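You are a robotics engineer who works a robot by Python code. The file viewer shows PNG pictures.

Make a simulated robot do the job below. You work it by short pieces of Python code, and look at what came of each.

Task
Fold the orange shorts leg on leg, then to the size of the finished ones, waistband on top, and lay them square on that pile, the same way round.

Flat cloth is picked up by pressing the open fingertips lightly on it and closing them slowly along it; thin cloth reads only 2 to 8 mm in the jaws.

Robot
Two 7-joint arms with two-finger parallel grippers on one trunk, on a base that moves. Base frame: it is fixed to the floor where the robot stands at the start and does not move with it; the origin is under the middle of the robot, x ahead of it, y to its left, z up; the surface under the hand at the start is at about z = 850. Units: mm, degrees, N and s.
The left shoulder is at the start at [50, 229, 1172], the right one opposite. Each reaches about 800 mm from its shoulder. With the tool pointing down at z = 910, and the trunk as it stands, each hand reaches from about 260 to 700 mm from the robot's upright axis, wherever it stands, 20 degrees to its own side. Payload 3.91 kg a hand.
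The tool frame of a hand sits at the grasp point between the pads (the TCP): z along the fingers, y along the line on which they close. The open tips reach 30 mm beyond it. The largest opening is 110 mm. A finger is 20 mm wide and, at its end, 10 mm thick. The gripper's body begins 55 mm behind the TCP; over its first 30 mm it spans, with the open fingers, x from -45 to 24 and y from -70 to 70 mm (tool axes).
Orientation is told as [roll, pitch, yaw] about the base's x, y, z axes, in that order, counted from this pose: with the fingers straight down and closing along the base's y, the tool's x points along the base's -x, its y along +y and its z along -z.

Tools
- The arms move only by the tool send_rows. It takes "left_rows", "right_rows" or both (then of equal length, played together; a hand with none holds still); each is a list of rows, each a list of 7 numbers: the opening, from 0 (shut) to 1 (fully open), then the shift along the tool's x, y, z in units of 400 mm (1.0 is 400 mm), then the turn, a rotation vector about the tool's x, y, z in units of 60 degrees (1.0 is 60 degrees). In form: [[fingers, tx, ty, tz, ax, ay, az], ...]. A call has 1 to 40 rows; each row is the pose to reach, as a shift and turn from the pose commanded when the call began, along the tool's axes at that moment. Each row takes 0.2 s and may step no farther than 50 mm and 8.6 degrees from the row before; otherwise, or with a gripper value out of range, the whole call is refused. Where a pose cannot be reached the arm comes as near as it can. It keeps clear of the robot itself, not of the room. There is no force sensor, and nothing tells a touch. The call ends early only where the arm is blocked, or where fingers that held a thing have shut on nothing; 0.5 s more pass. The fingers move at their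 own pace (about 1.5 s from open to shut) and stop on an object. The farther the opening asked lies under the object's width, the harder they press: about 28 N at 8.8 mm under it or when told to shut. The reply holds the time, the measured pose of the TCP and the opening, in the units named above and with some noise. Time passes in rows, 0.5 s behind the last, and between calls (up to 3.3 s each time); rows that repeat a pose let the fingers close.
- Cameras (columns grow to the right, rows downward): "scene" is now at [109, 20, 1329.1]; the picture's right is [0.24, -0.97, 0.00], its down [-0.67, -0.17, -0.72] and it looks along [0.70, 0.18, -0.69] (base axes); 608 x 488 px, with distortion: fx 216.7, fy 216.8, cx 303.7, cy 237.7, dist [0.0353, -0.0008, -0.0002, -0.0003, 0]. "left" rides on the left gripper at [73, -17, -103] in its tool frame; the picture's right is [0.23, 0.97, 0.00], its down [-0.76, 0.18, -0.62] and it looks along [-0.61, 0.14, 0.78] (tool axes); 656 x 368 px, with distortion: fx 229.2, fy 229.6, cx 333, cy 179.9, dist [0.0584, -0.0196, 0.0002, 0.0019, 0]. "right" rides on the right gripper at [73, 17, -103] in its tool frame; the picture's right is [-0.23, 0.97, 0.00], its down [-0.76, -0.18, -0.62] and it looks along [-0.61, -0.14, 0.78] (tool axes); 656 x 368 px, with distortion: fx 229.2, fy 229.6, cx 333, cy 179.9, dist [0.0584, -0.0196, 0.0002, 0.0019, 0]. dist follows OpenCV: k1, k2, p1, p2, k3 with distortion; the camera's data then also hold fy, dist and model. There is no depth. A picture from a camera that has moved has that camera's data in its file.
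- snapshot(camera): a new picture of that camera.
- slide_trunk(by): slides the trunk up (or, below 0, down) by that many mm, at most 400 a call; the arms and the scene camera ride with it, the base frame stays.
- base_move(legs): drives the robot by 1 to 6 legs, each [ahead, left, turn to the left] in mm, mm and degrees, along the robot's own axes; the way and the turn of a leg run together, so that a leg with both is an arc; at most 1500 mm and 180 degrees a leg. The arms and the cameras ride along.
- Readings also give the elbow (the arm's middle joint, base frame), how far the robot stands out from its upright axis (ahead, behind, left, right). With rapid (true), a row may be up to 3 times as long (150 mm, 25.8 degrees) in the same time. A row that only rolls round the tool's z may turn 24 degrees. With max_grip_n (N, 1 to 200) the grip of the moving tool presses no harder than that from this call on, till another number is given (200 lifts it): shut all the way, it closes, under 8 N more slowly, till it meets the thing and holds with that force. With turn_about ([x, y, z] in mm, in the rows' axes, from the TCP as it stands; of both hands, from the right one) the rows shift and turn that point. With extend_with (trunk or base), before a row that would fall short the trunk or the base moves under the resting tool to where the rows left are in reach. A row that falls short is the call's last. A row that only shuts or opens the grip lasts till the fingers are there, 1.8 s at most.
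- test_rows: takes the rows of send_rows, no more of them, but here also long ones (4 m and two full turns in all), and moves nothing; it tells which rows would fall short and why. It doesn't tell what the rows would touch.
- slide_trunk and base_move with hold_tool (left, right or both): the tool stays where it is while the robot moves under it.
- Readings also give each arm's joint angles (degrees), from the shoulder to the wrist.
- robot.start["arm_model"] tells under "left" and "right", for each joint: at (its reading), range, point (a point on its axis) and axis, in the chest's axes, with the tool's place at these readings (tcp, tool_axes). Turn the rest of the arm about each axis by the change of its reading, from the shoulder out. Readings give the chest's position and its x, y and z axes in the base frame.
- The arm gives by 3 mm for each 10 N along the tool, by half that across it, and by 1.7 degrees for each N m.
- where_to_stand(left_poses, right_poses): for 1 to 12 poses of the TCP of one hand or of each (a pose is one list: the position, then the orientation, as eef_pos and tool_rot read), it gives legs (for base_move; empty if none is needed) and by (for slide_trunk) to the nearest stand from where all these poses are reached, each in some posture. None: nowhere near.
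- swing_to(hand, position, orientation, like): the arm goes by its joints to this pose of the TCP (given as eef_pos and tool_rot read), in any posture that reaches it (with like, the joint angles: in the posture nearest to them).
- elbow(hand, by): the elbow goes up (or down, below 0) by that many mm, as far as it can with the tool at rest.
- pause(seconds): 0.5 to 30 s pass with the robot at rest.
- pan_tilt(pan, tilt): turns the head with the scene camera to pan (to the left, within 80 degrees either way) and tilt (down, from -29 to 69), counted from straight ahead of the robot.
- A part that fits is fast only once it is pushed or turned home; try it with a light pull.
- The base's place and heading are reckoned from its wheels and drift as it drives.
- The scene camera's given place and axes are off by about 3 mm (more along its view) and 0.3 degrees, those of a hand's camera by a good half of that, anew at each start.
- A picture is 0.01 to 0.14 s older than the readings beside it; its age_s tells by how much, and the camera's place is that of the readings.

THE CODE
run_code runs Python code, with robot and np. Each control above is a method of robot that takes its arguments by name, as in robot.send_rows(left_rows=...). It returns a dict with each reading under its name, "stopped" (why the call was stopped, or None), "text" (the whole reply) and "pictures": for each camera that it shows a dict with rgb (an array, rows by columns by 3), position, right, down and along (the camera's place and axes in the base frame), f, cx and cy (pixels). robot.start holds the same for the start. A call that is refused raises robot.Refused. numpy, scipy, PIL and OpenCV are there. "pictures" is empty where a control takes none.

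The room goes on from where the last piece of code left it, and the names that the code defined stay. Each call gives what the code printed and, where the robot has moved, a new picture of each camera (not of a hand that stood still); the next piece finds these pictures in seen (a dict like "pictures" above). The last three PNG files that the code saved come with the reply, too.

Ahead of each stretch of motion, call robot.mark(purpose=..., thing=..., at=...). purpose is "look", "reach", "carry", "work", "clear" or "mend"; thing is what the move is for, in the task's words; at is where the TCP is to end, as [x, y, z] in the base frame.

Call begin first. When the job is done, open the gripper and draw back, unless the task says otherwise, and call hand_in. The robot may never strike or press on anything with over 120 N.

Request:
begin()

```text
The code runs in /workdir/runs/start0.
t: 0.0
left_eef_pos: [426.2, 362.4, 1100.6]
left_tool_rot: [-0.2, 0.1, 0.1]
left_width: 109.9
left_joint angles: [-29.3, 123.2, 31.6, 101.5, 118.0, -82.6, 26.9]
left_elbow: [151.9, 482.8, 1320.1]
right_eef_pos: [462.0, -75.0, 1128.6]
right_tool_rot: [-0.1, -0.4, 0.3]
right_width: 109.9
right_joint angles: [110.9, 24.2, -91.7, 89.2, -71.4, 97.0, -114.4]
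right_elbow: [322.0, -338.0, 1275.0]
trunk travel left (down, up): [-392.0, 111.0]
robot x, y, heading: [-1.1, -1.0, -0.0]
stands out: [500.0, 300.0, 560.0, 400.0]
chest position: [-0.1, 0.1, 1172.2]
chest axes: [[1.0, 0.0, 0.0], [0.0, 1.0, 0.0], [0.0, 0.0, 1.0]]
head pan, tilt: [14.1, 43.9]
at 0 s; pictures: scene, right, left
```

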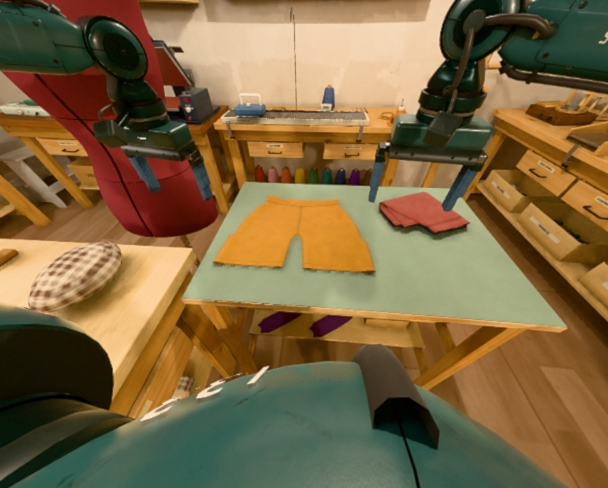

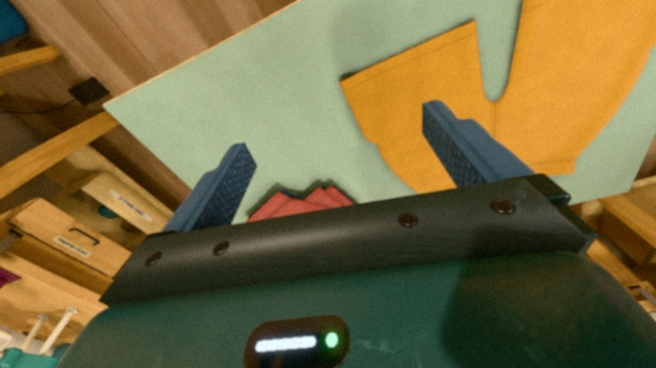

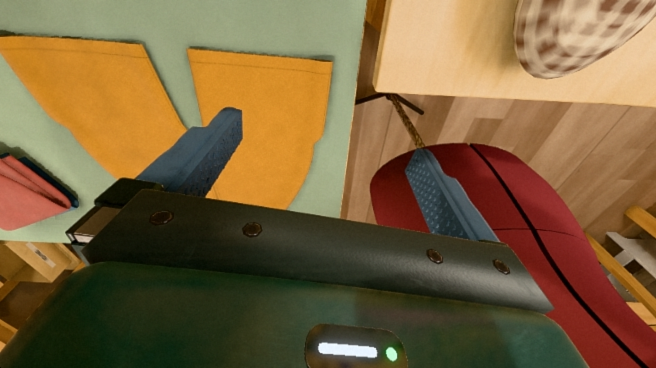

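```python
import numpy as np, cv2
from PIL import Image
st=robot.start
print(st.keys())
for k,p in st['pictures'].items():
    print(k,{a:(b if a!='rgb' else b.shape) for a,b in p.items()})
print(st['arm_model'])
s=st['pictures']['scene']['rgb']
Image.fromarray(s[160:340,170:580]).resize((410*4,180*4),Image.LANCZOS).save('a.png')
Image.fromarray(s[180:250,360:490]).resize((130*10,70*10),Image.LANCZOS).save('b.png')
```

```text
dict_keys(['stopped', 'text', 't', 'left_eef_pos', 'left_tool_rot', 'left_width', 'left_joint angles', 'left_elbow', 'right_eef_pos', 'right_tool_rot', 'right_width', 'right_joint angles', 'right_elbow', 'trunk travel left (down, up)', 'robot x, y, heading', 'stands out', 'chest position', 'chest axes', 'head pan, tilt', 'pictures', 'arm_model'])
scene {'position': array([ 109. ,   20. , 1329.1]), 'right': array([ 0.243, -0.97 ,  0.   ]), 'down': array([-0.6729, -0.1686, -0.7203]), 'along': array([ 0.6987,  0.1751, -0.6937]), 'f': 216.7, 'cx': 303.7, 'cy': 237.7, 'fy': 216.8, 'dist': array([ 0.0353, -0.0008, -0.0002, -0.0003,  0.    ]), 'model': 'radial', 'age_s': 0.077, 'rgb': (488, 608, 3)}
right {'position': array([ 389.1,  -57.1, 1231.7]), 'right': array([2.231e-01, 9.748e-01, 4.000e-04]), 'down': array([ 0.7576, -0.1736,  0.6293]), 'along': array([ 0.6135, -0.1401, -0.7772]), 'f': 229.2, 'cx': 333.0, 'cy': 179.9, 'fy': 229.6, 'dist': array([ 0.0584, -0.0196,  0.0002,  0.0019,  0.    ]), 'model': 'radial', 'age_s': 0.069, 'rgb': (368, 656, 3)}
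left {'position': array([ 353.9,  345.5, 1203.9]), 'right': array([-0.2286,  0.9735, -0.0027]), 'down': array([0.7632, 0.1809, 0.6203]), 'along': array([ 0.6045,  0.1398, -0.7843]), 'f': 229.2, 'cx': 333.0, 'cy': 179.9, 'fy': 229.6, 'dist': array([ 0.0584, -0.0196,  0.0002,  0.0019,  0.    ]), 'model': 'radial', 'age_s': 0.066, 'rgb': (368, 656, 3)}
{'left': {'at': [-29.27, 123.24, 31.61, 101.49, 118.02, -82.63, 26.94], 'range': [[-66.0, 170.0], [-23.0, 147.0], [-147.0, 147.0], [2.0, 144.0], [-164.0, 164.0], [-115.0, 115.0], [-172.0, 172.0]], 'point': [[50.0, 164.6, 0.0], [50.0, 229.0, 0.0], [74.9, 306.8, 44.5], [152.2, 482.5, 147.6], [246.2, 454.7, 144.5], [426.7, 363.3, 118.2], [426.6, 363.1, 63.2]], 'axis': [[0.0, -1.0, 0.0], [0.8723, 0.0, -0.489], [-0.2681, -0.8364, -0.4782], [0.109, 0.4668, -0.8776], [-0.8846, 0.4482, 0.1286], [-0.4514, -0.8923, 0.0047], [0.0024, 0.004, 1.0]], 'slides': [False, False, False, False, False, False, False], 'tcp': [426.2, 362.5, -71.8], 'tool_axes': [[-1.0, -0.0018, 0.0024], [-0.0018, 1.0, -0.004], [-0.0024, -0.004, -1.0]]}, 'right': {'at': [110.88, 24.2, -91.7, 89.21, -71.44, 96.97, -114.4], 'range': [[-66.0, 170.0], [-23.0, 147.0], [-147.0, 147.0], [2.0, 144.0], [-164.0, 164.0], [-115.0, 115.0], [-172.0, 172.0]], 'point': [[50.0, -164.6, 0.0], [50.0, -229.0, 0.0], [129.3, -267.1, 30.2], [322.1, -337.8, 103.1], [377.9, -259.3, 121.4], [460.5, -74.5, 146.5], [460.9, -74.6, 91.5]], 'axis': [[0.0, -1.0, 0.0], [0.3564, 0.0, -0.9343], [0.8522, -0.4099, 0.3251], [-0.3449, 0.027, 0.9382], [0.4051, 0.906, 0.1228], [-0.9125, 0.4091, -0.0079], [0.0078, -0.0019, -1.0]], 'slides': [False, False, False, False, False, False, False], 'tcp': [462.0, -74.9, -43.5], 'tool_axes': [[-1.0, -0.0045, -0.0078], [-0.0044, 1.0, -0.002], [0.0078, -0.0019, -1.0]]}}
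at 0 s; pictures: a.png, b.png
```

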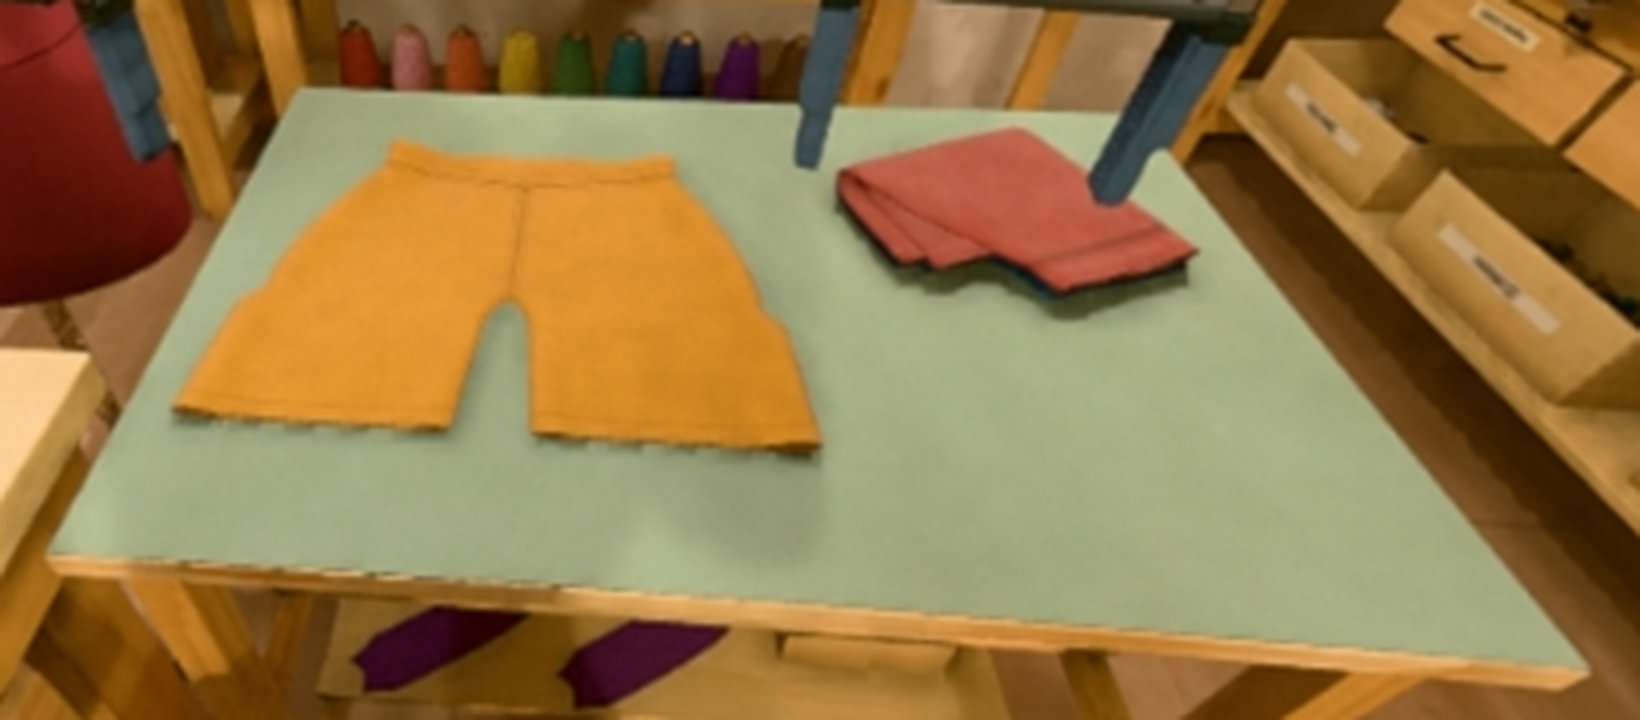

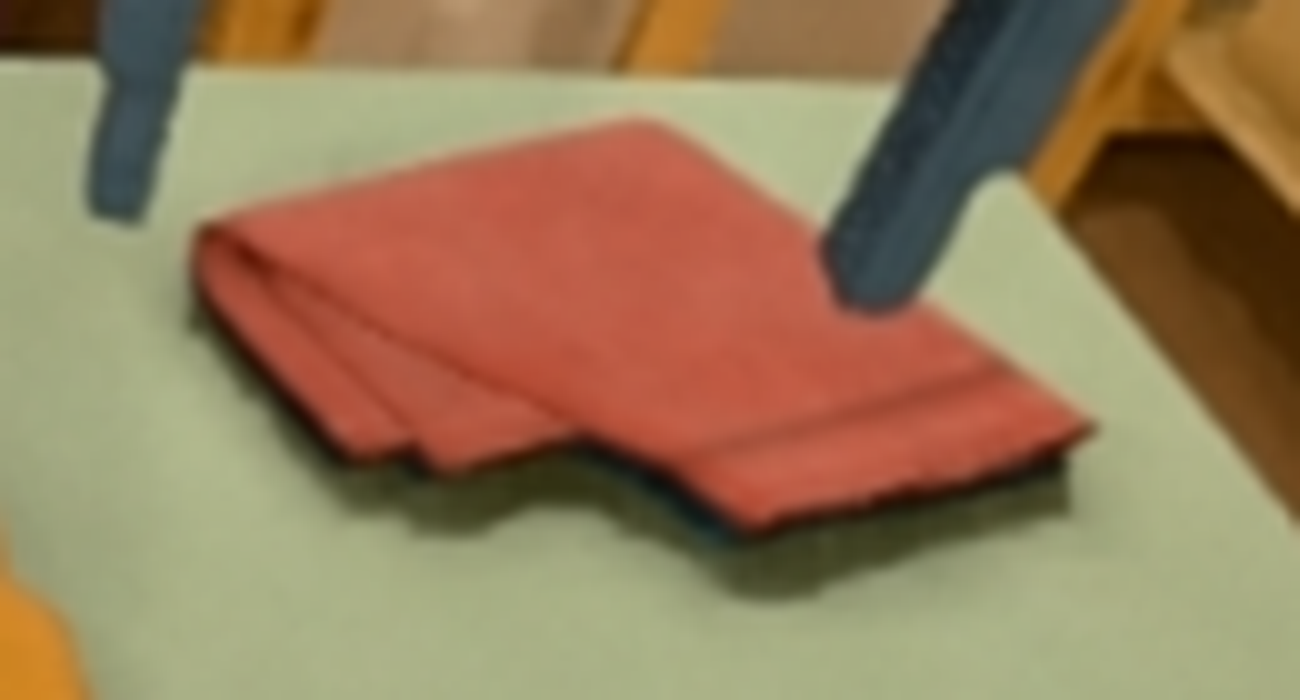

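```python
def K(p): return np.array([[p['f'],0,p['cx']],[0,p.get('fy',p['f']),p['cy']],[0,0,1.]])
def Rm(p): return np.array([p['right'],p['down'],p['along']],float)
def proj(p,P):
    P=np.asarray(P,float); c=(P-p['position'])@Rm(p).T
    x=c[...,0]/c[...,2]; y=c[...,1]/c[...,2]
    k1,k2,p1,p2,k3=p['dist']; r2=x*x+y*y
    f=1+k1*r2+k2*r2**2+k3*r2**3
    xd=x*f+2*p1*x*y+p2*(r2+2*x*x); yd=y*f+p1*(r2+2*y*y)+2*p2*x*y
    u=p['f']*xd+p['cx']; v=p['fy']*yd+p['cy']
    bad=(c[...,2]<=0)|(r2>4)
    return np.stack([np.where(bad,-99,u),np.where(bad,-99,v)],-1)
def ray(p,uv):
    n=cv2.undistortPointsIter(np.array(uv,float).reshape(-1,1,2),K(p),np.array(p['dist'],float),None,None,(3,50,1e-9)).reshape(-1,2)
    d=np.c_[n,np.ones(len(n))]@Rm(p)
    return d/np.linalg.norm(d,axis=1)[:,None]
def back(p,uv,z):
    d=ray(p,uv); t=(z-p['position'][2])/d[:,2]
    return p['position']+d*t[:,None]
def tri(obs):
    A=np.zeros((3,3));b=np.zeros(3);L=[]
    for p,uv in obs:
        d=ray(p,uv)[0];M=np.eye(3)-np.outer(d,d);A+=M;b+=M@p['position'];L.append((M,p['position']))
    X=np.linalg.solve(A,b)
    return X,[np.linalg.norm(M@(X-o)) for M,o in L]
def top(p,z=850,xr=(250,1000),yr=(-550,550),s=1.3,grid=True,fn=None):
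    xs=np.arange(xr[1],xr[0],-1/s); ys=np.arange(yr[1],yr[0],-1/s)
    X,Y=np.meshgrid(xs,ys,indexing='ij')
    uv=proj(p,np.stack([X,Y,np.full_like(X,z)],-1)).astype(np.float32)
    im=cv2.remap(np.ascontiguousarray(p['rgb']),uv[...,0],uv[...,1],cv2.INTER_CUBIC)
    if grid:
        ov=im.copy()
        for x in range(int(np.ceil(xr[0]/50))*50,xr[1],50):
            r=int(round((xr[1]-x)*s)); cv2.line(ov,(0,r),(im.shape[1],r),(255,255,255) if x%100 else (0,0,0),1)
        for y in range(int(np.ceil(yr[0]/50))*50,yr[1],50):
            c=int(round((yr[1]-y)*s)); cv2.line(ov,(c,0),(c,im.shape[0]),(255,255,255) if y%100 else (0,0,0),1)
        im=cv2.addWeighted(im,0.7,ov,0.3,0)
        for x in range(int(np.ceil(xr[0]/50))*50,xr[1],50):
            cv2.putText(im,str(x),(2,int((xr[1]-x)*s)-2),0,0.45,(0,0,255),1)
        for y in range(int(np.ceil(yr[0]/50))*50,yr[1],50):
            cv2.putText(im,str(y),(int((yr[1]-y)*s)+2,12),0,0.45,(0,0,255),1)
    if fn: Image.fromarray(im).save(fn)
    return im
P0=st['pictures']
for k in P0: top(P0[k],fn=f'top_{k}.png')
```

```text
at 0 s; pictures: top_scene.png, top_right.png, top_left.png
```

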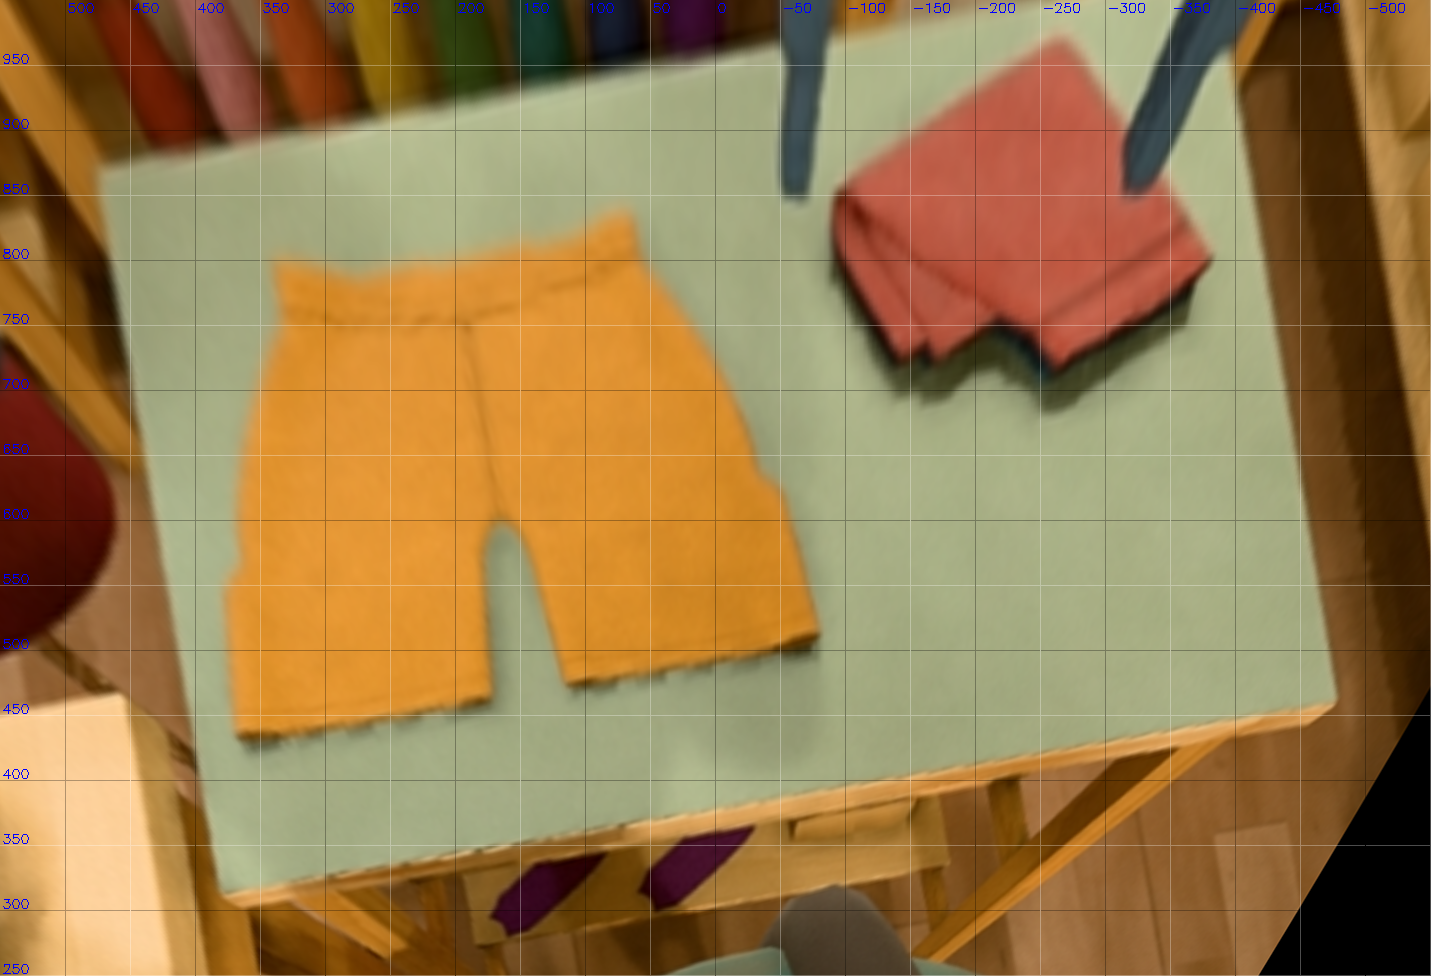

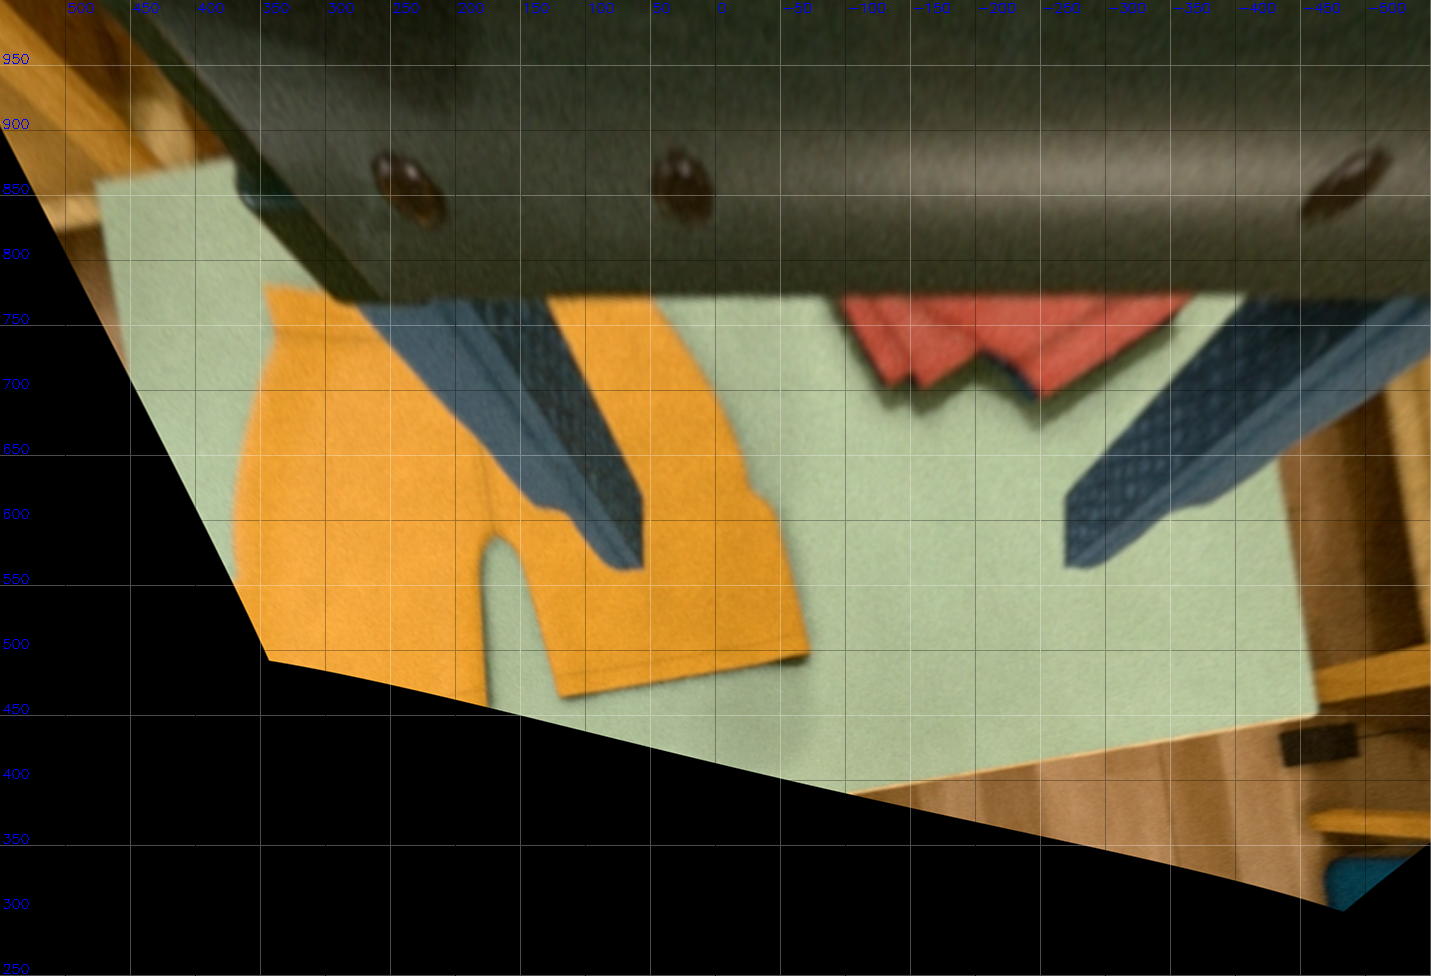

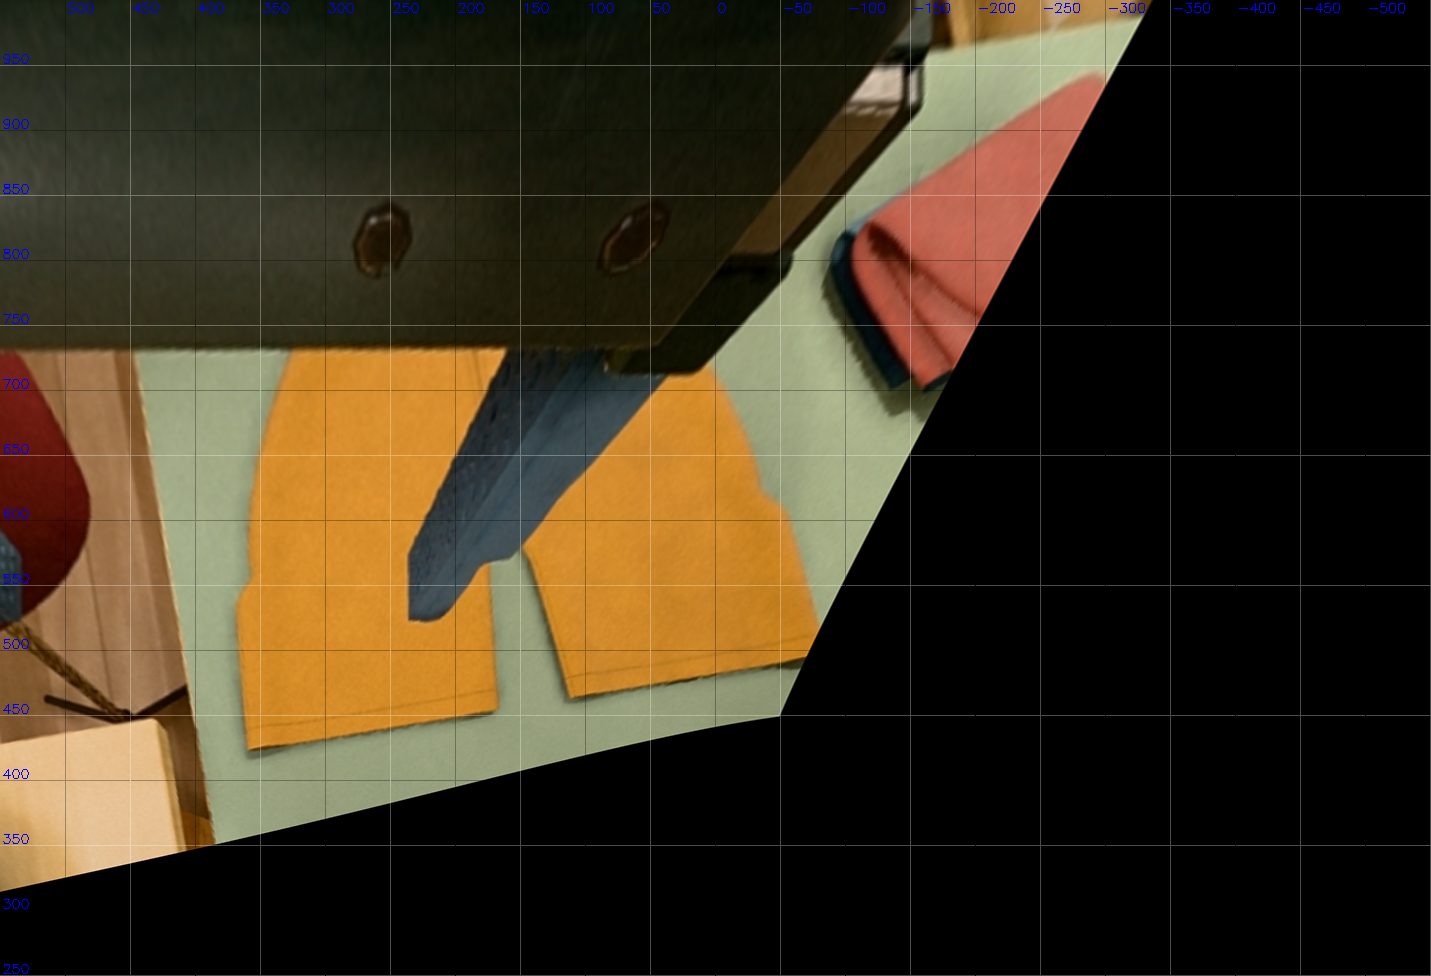

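```python
def snap(cam,n=6):
    ims=[];ps=[]
    for i in range(n):
        r=robot.snapshot(camera=cam); p=r['pictures'][cam]; ims.append(p['rgb'].astype(float)); ps.append(p)
    q=dict(ps[-1]); q['rgb']=np.clip(np.mean(ims,0),0,255).astype(np.uint8)
    for k in ('position','right','down','along'): q[k]=np.mean([p[k] for p in ps],0)
    return q
def crop(p,x0,y0,x1,y1,s,fn=None,gam=1.0,tick=10):
    im=p['rgb'][y0:y1,x0:x1]
    im=(255*(im/255.)**gam).astype(np.uint8)
    im=cv2.resize(im,None,fx=s,fy=s,interpolation=cv2.INTER_CUBIC)
    for x in range(int(np.ceil(x0/tick))*tick,x1,tick):
        c=int((x-x0+0.5)*s); cv2.line(im,(c,0),(c,6),(0,0,255),1)
        if x%(2*tick)==0: cv2.putText(im,str(x),(c-12,18),0,0.4,(0,0,255),1)
    for y in range(int(np.ceil(y0/tick))*tick,y1,tick):
        c=int((y-y0+0.5)*s); cv2.line(im,(0,c),(6,c),(0,0,255),1)
        if y%(2*tick)==0: cv2.putText(im,str(y),(8,c+4),0,0.4,(0,0,255),1)
    if fn: Image.fromarray(im).save(fn)
    return im
A0={k:snap(k,4) for k in ('scene','left','right')}
crop(A0['left'],0,10,400,260,4,'a.png',0.8)
crop(A0['right'],90,0,656,230,3,'b.png',0.8)
crop(A0['scene'],170,240,580,420,4,'c.png',0.7)
```

```text
at 0 s; pictures: a.png, b.png, c.png
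```

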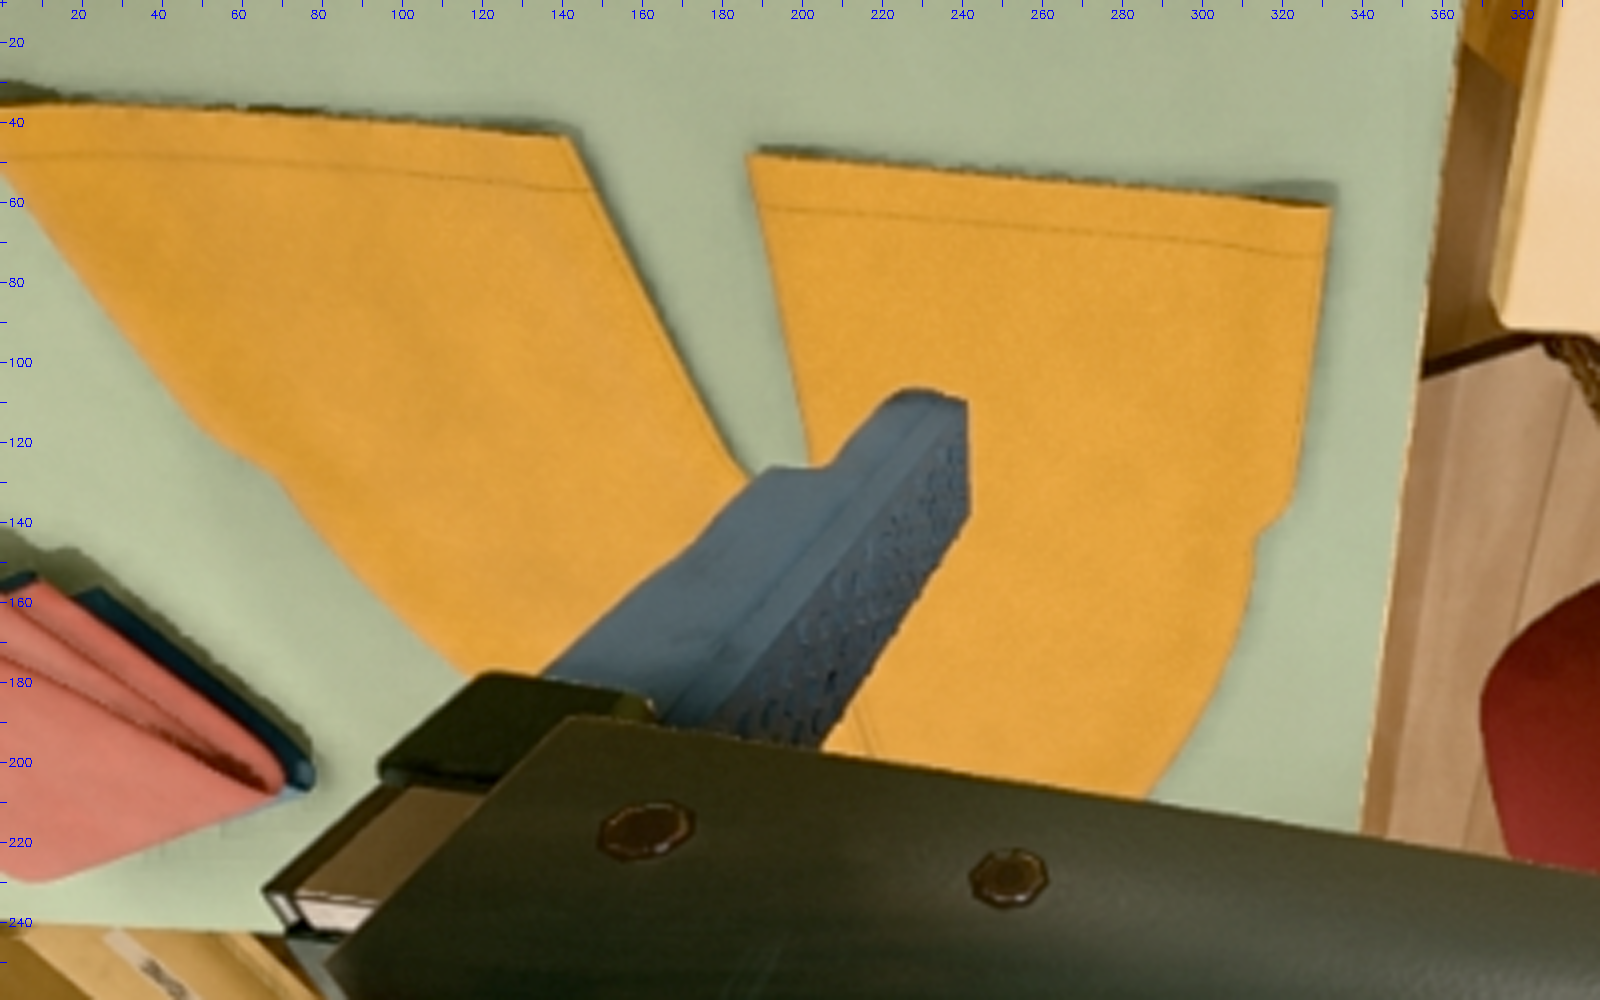

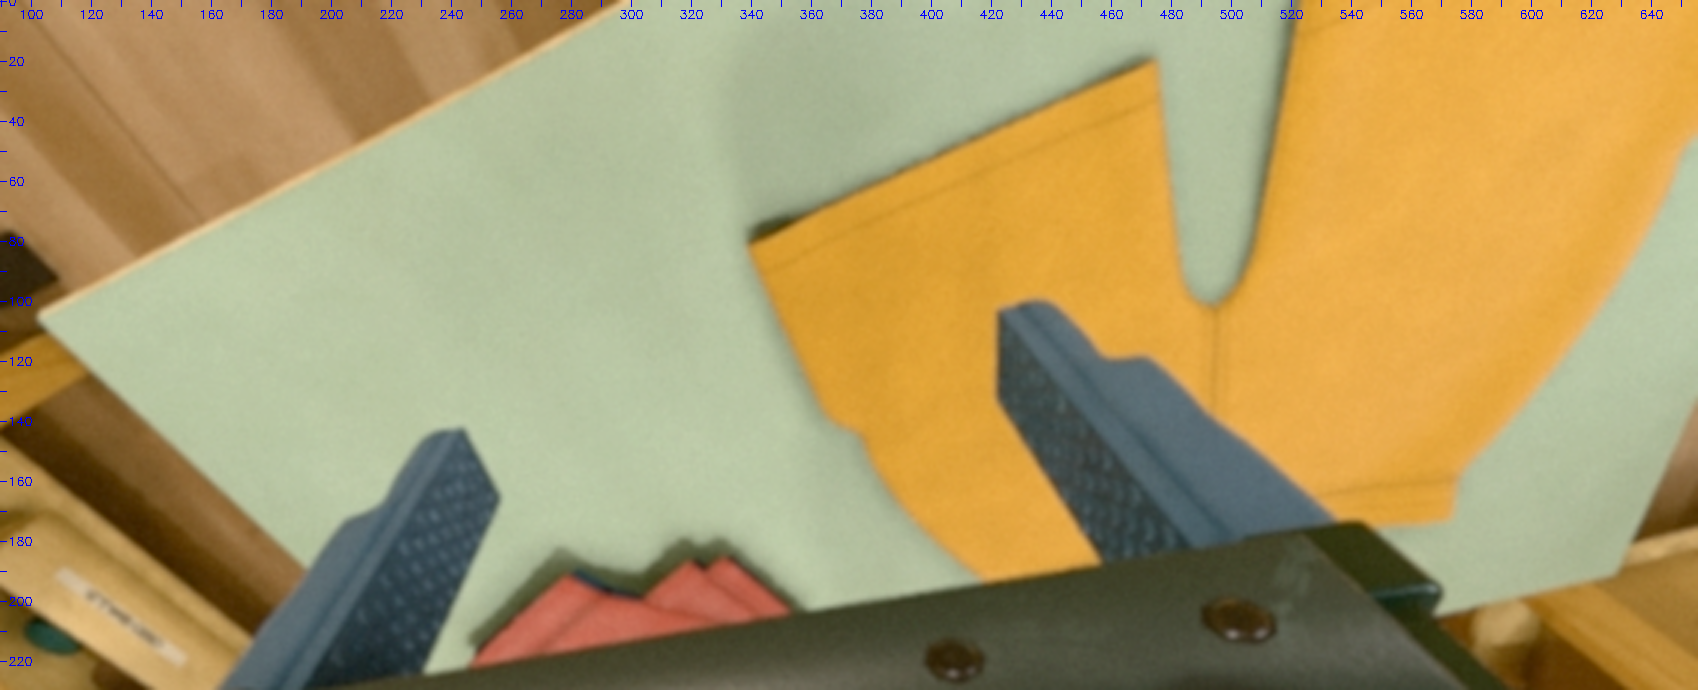

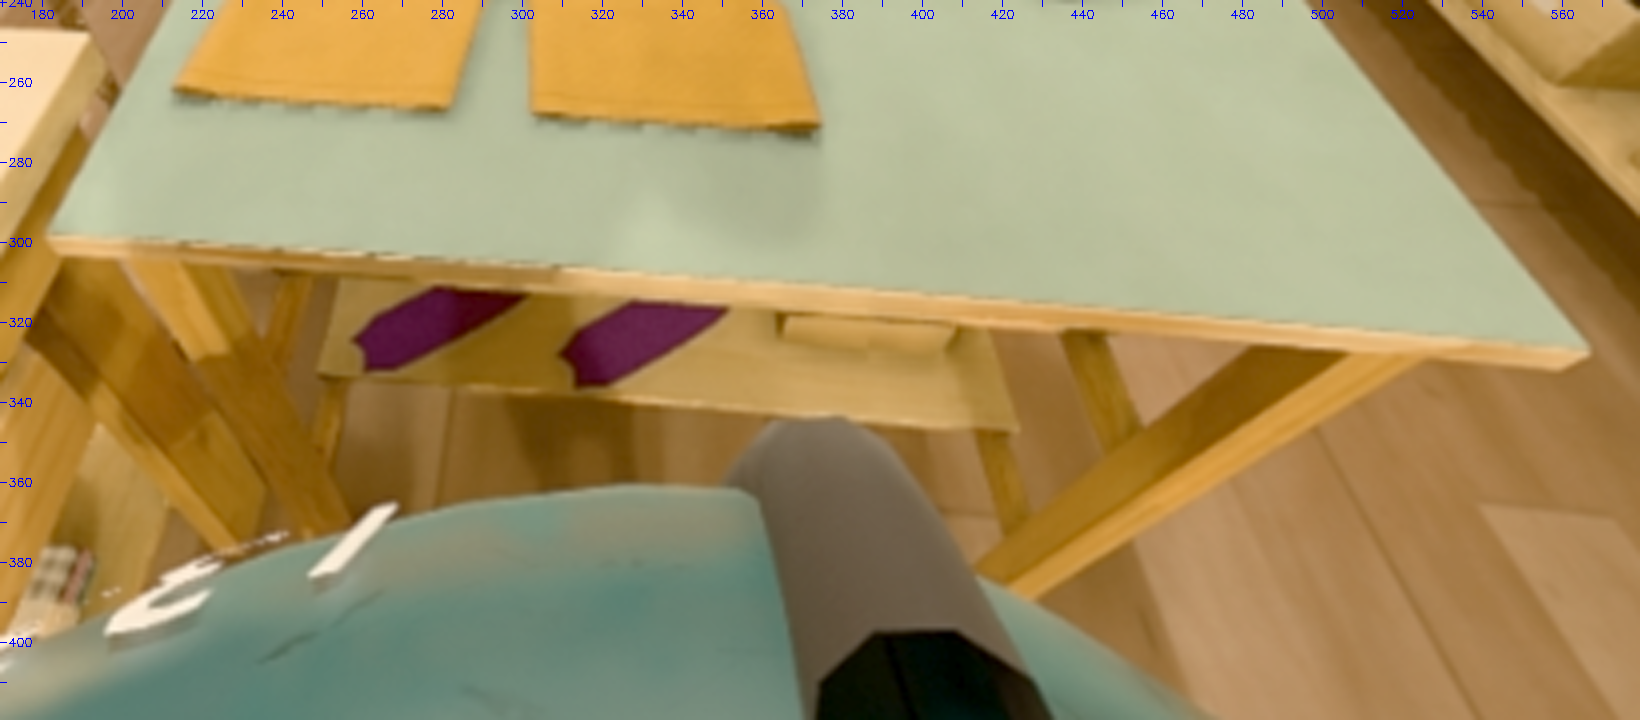

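```python
S,L,R=A0['scene'],A0['left'],A0['right']
pts={'Rin':[(L,(141.5,43.5)),(R,(475,19.5)),(S,(302.7,268))],
'Rin LR':[(L,(141.5,43.5)),(R,(475,19.5))],
'Rout':[(R,(339,81)),(S,(374.5,270.5))],
'Lin':[(L,(186.5,48)),(S,(281.5,266))],
'Lout':[(L,(332,61)),(S,(213,261.5))],
'tabNR':[(R,(102,105)),(S,(566,327))],
'tabFL':[(R,(628,191)),(S,(244.5,182))],
'crotch':[(R,(494,101.5)),(S,(297,234.5))],
'waistL':[(R,(573,173)),(S,(268,195))],
'pile wb L':[(R,(279.5,191)),(S,(434.7,232.3))],
'pile hem1':[(R,(321,186.5)),(S,(404,226.8))],
'pile hem2':[(R,(332,185)),(S,(395,225.5)),(L,(9,154))],
'pile far':[(S,(423.5,191.5)),(L,(8,230))],
'pile foldL':[(S,(380.5,202)),(L,(68,208))],
}
for k,o in pts.items():
    X,e=tri(o);print(k,X.round(1),np.round(e,1))
for z in (850,860):
    print(z,back(S,[(181.5,298),(566,327),(244.5,182)],z).round(0))
for z in (0,100,200,300):
    print('shelf',z,back(S,[(249,333),(424,347)],z).round(0))
for z in (0,300,600,800):
    print('legs',z,back(S,[(252,372),(420,385),(210,305),(510,329)],z).round(0).tolist())
print(robot.where_to_stand(left_poses=[[800,70,890,0,0,0],[770,340,890,0,0,0]],right_poses=[[500,-60,890,0,0,0],[430,350,890,0,0,0]]))
```

```text
Rin [462.8 114.9 858.9] [3.1 1.3 4. ]
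Rin LR [461.7 116.7 857.4] [0.8 0.8]
Rout [488.5 -72.  879.4] [1.1 1.1]
Lin [454.1 171.  860.7] [3.1 3.1]
Lout [422.  357.4 865.1] [2.1 2.1]
tabNR [ 449.7 -458.4  860. ] [4.7 4.7]
tabFL [845.4 460.9 862. ] [0.6 0.6]
crotch [579.2 158.3 869.5] [1.6 1.6]
waistL [753.4 319.2 877.9] [1.2 1.2]
pile wb L [ 656.9 -230.2  897.7] [4.7 4.7]
pile hem1 [ 659.7 -146.7  900.8] [4.3 4.3]
pile hem2 [ 681.9 -128.7  876.6] [2.6 5.8 4.6]
pile far [ 902.2 -241.   880.6] [5.9 5.9]
pile foldL [800.6 -87.6 877.5] [5.5 5.5]
850 [[ 313.  379.  850.]
 [ 460. -475.  850.]
 [ 865.  473.  850.]]
860 [[ 308.  372.  860.]
 [ 452. -465.  860.]
 [ 850.  463.  860.]]
shelf 0 [[ 564.  474.    0.]
 [ 739. -533.    0.]]
shelf 100 [[ 529.  440.  100.]
 [ 692. -492.  100.]]
shelf 200 [[ 495.  406.  200.]
 [ 644. -450.  200.]]
shelf 300 [[ 461.  372.  300.]
 [ 597. -408.  300.]]
legs 0 [[380.0, 372.0, 0.0], [540.0, -485.0, 0.0], [672.0, 802.0, 0.0], [982.0, -1039.0, 0.0]]
legs 300 [[319.0, 292.0, 300.0], [442.0, -371.0, 300.0], [545.0, 626.0, 300.0], [785.0, -800.0, 300.0]]
legs 600 [[257.0, 213.0, 600.0], [345.0, -257.0, 600.0], [418.0, 449.0, 600.0], [588.0, -561.0, 600.0]]
legs 800 [[217.0, 160.0, 800.0], [280.0, -181.0, 800.0], [333.0, 331.0, 800.0], [457.0, -402.0, 800.0]]
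{'stopped': None, 'text': 'legs: None\nby: None', 'legs': None, 'by': None, 'pictures': {}}
at 0 s; pictures: scene
```

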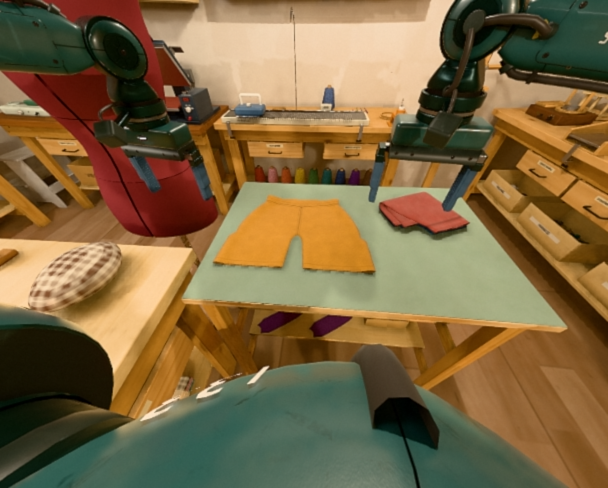

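```python
S=snap('scene',12)
a=crop(S,200,250,390,285,8,None,0.7,5)
b=crop(S,370,185,480,245,12,None,0.7,5)
b=cv2.copyMakeBorder(b,0,0,0,a.shape[1]-b.shape[1],0)
Image.fromarray(np.vstack([a,b])).save('a.png')
crop(S,0,0,300,330,3,'b.png',0.7)
crop(A0['left'],320,0,656,368,3,'c.png',0.7)
```

```text
at 0 s; pictures: a.png, b.png, c.png
```

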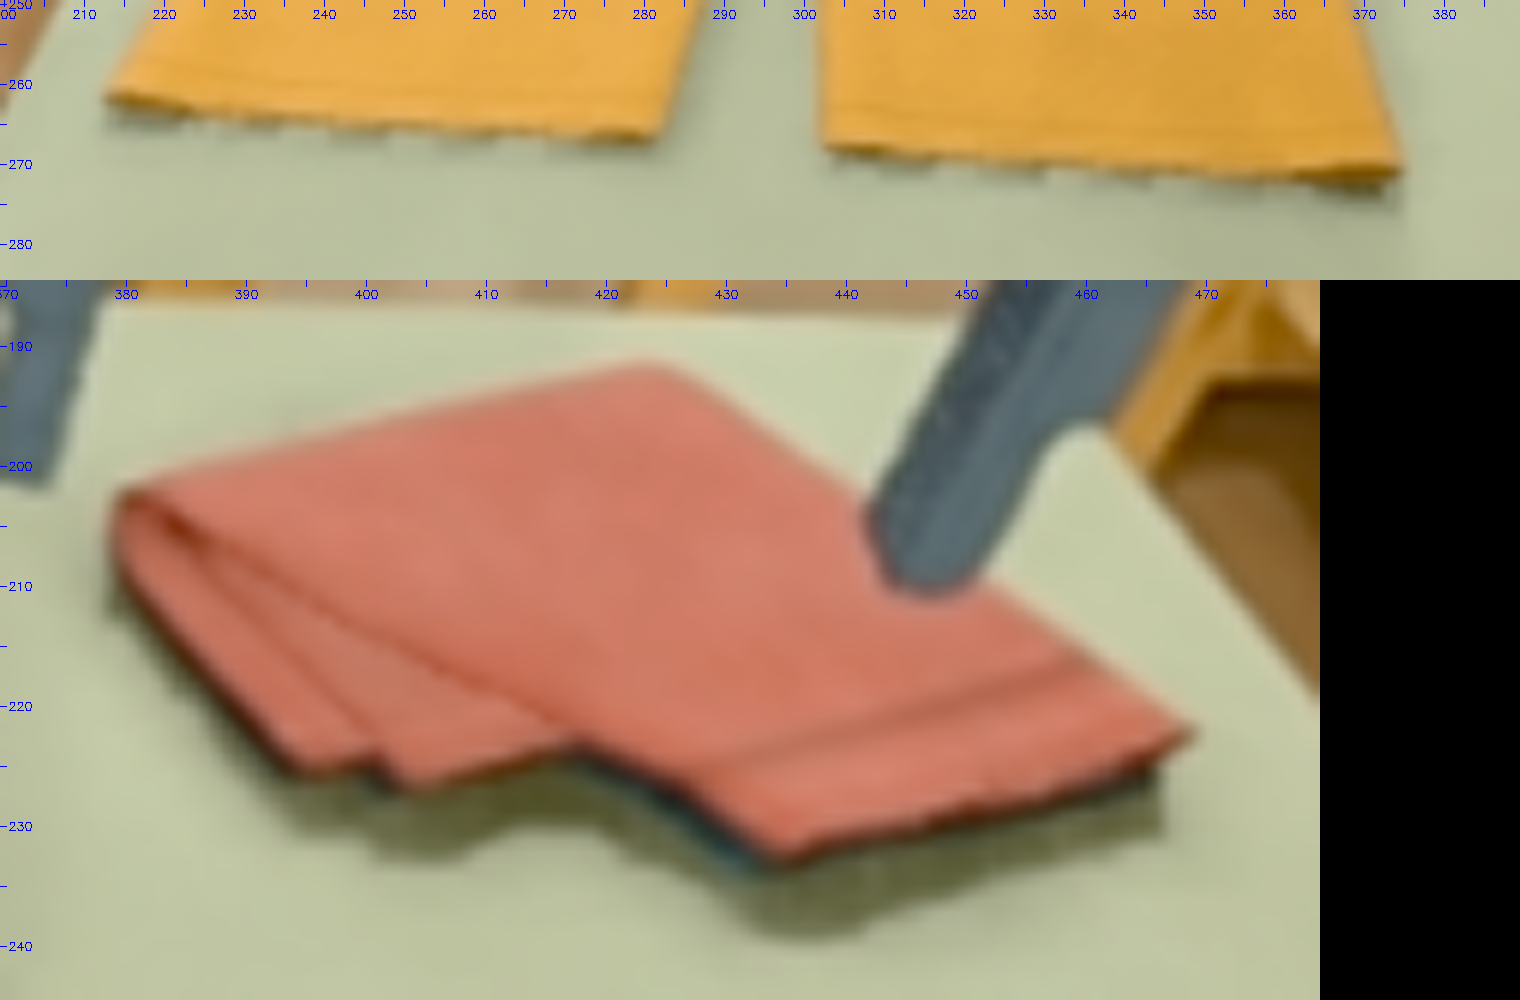

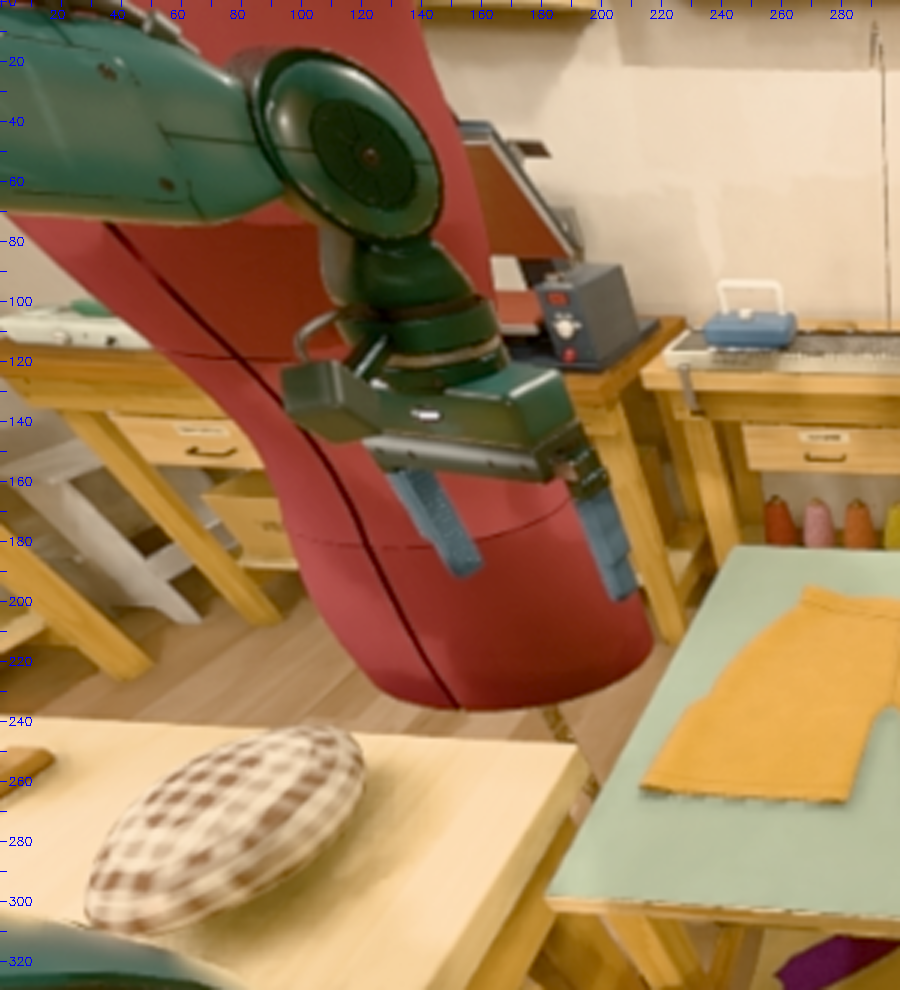

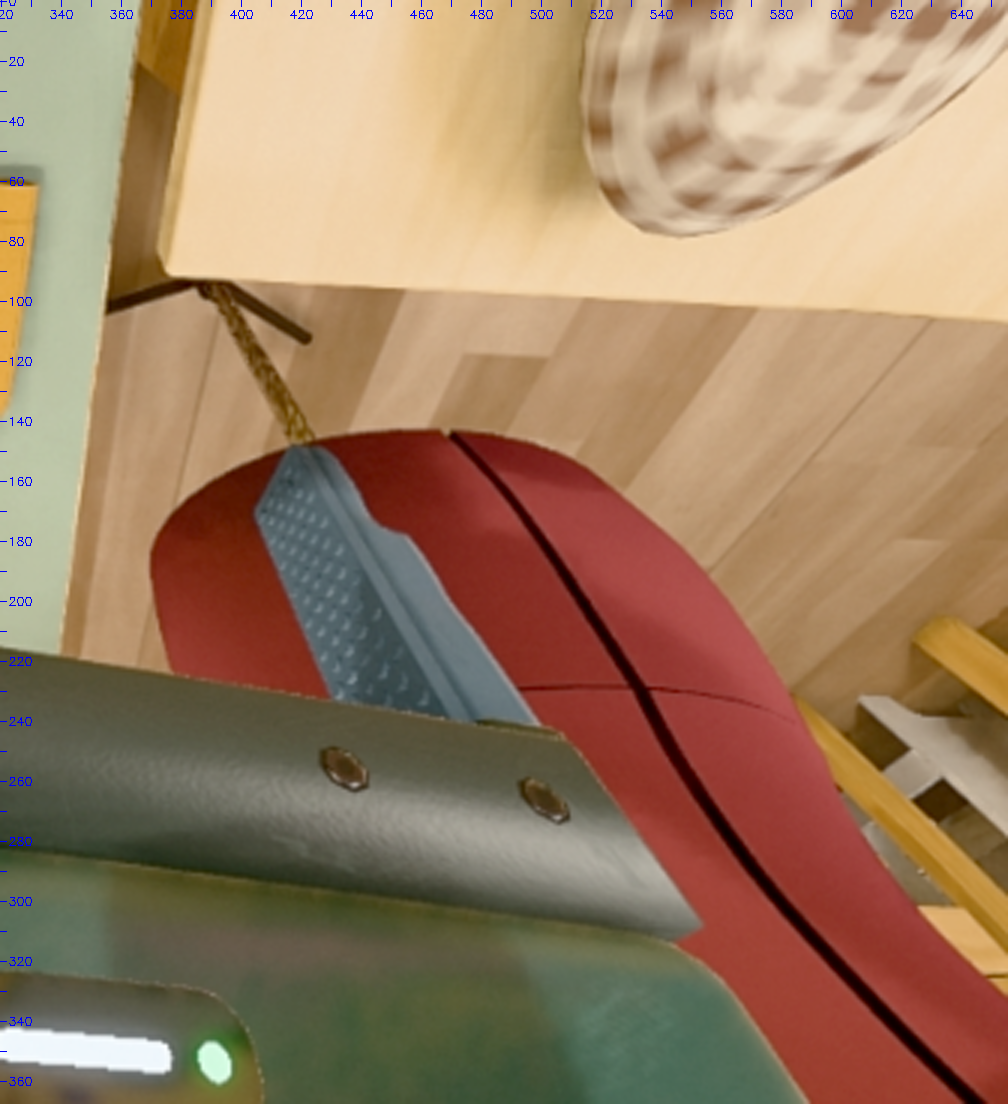

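```python
L=A0['left']
for k,o in {'seam bottom':[(S,(152.5,235)),(L,(469,143))],'hip':[(S,(122,181)),(L,(533,230))],'bench':[(S,(191,247)),(L,(376,91))]}.items():
    X,e=tri(o);print(k,X.round(0),np.round(e,1))
print('foot',back(L,[(388,95)],60).round(0))
for z in (800,850): print(z,back(L,[(370,187)],z).round(0),back(S,[(217,214)],z).round(0))
from scipy.spatial.transform import Rotation as Rot, Slerp
from scipy.optimize import least_squares
AM=st['arm_model']
R0=np.diag([-1.,1,-1])
def rpy2R(rpy): return Rot.from_euler('xyz',rpy,degrees=True).as_matrix()@R0
def R2rpy(R): return Rot.from_matrix(R@R0.T).as_euler('xyz',degrees=True)
def fk(h,q):
    m=AM[h];R=np.eye(3);t=np.zeros(3);pts=[]
    for i in range(7):
        p=np.array(m['point'][i]);a=np.array(m['axis'][i]);a=a/np.linalg.norm(a)
        pts.append(R@p+t)
        Ri=Rot.from_rotvec(a*np.radians(q[i]-m['at'][i])).as_matrix()
        t=R@(p-Ri@p)+t;R=R@Ri
    return R@np.array(m['tcp'])+t,R@np.array(m['tool_axes']).T,np.array(pts)
for h in ('left','right'):
    p,Rr,pts=fk(h,AM[h]['at']);print(p,R2rpy(Rr).round(1),np.linalg.norm(pts[3]-pts[1]),np.linalg.norm(pts[5]-pts[3]),np.linalg.norm(p-pts[5]))
    q=list(AM[h]['at']);q[3]=2;p,Rr,pts=fk(h,q);print('max',np.linalg.norm(pts[5]-pts[1]))
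    q[3]=144;p,Rr,pts=fk(h,q);print('min',np.linalg.norm(pts[5]-pts[1]))
    print(fk(h,[0,0,0,0,0,0,0]))
TH=np.radians(9.5)
def t2b(u,v): return np.array([u*np.cos(TH)-v*np.sin(TH),u*np.sin(TH)+v*np.cos(TH)])
def b2t(x,y): return np.array([x*np.cos(TH)+y*np.sin(TH),-x*np.sin(TH)+y*np.cos(TH)])
```

```text
seam bottom [501. 631. 832.] [0.7 0.7]
hip [ 509.  619. 1025.] [1.9 1.9]
bench [436. 421. 894.] [0.5 0.5]
foot [[661. 690.  60.]]
800 [[666. 505. 800.]] [[689. 518. 800.]]
850 [[627. 485. 850.]] [[635. 471. 850.]]
[426.2 362.5 -71.8] [-0.2  0.1  0.1] 310.6329827948088 300.7045892566324 190.0023420908279
max 610.6342101074441
min 226.7137579904916
(array([  49.79837626,  229.091183  , -800.03197921]), array([[-1.00000449e+00, -1.55167367e-04, -5.00080735e-05],
       [-1.64768234e-04,  1.00000961e+00,  4.52761595e-05],
       [ 4.28003722e-05,  4.09639085e-05, -1.00001088e+00]]), array([[  50.        ,  164.6       ,    0.        ],
       [  50.        ,  229.        ,    0.        ],
       [  49.95259237,  229.00353522,  -93.02202825],
       [  69.93434967,  229.05314449, -309.99234169],
       [  49.93579982,  229.06552369, -406.00540253],
       [  49.86445637,  229.11015983, -610.02964843],
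       [  49.88122516,  229.14494513, -665.03008942]]))
[462.  -74.9 -43.5] [-0.1 -0.4  0.3] 310.6532793968221 300.6077344314347 190.00634199941854
max 610.5538180458742
min 226.76568702814532
(array([  49.97919653, -229.05436019, -799.9542552 ]), array([[-1.00004054e+00,  1.21270097e-04,  3.12677872e-05],
       [ 3.68757096e-05,  1.00001167e+00,  9.39543235e-05],
       [-3.98143075e-05,  2.82783009e-05, -1.00003222e+00]]), array([[  50.        , -164.6       ,    0.        ],
       [  50.        , -229.        ,    0.        ],
       [  49.95326569, -228.96737866,  -93.01686273],
       [  69.96965028, -228.95077379, -310.00553541],
       [  49.96707529, -228.9895403 , -405.97779958],
       [  49.91870124, -229.00019626, -609.94791393],
       [  49.92817462, -229.02333207, -664.94945368]]))
at 0 s; pictures: none, as the robot has not moved
```

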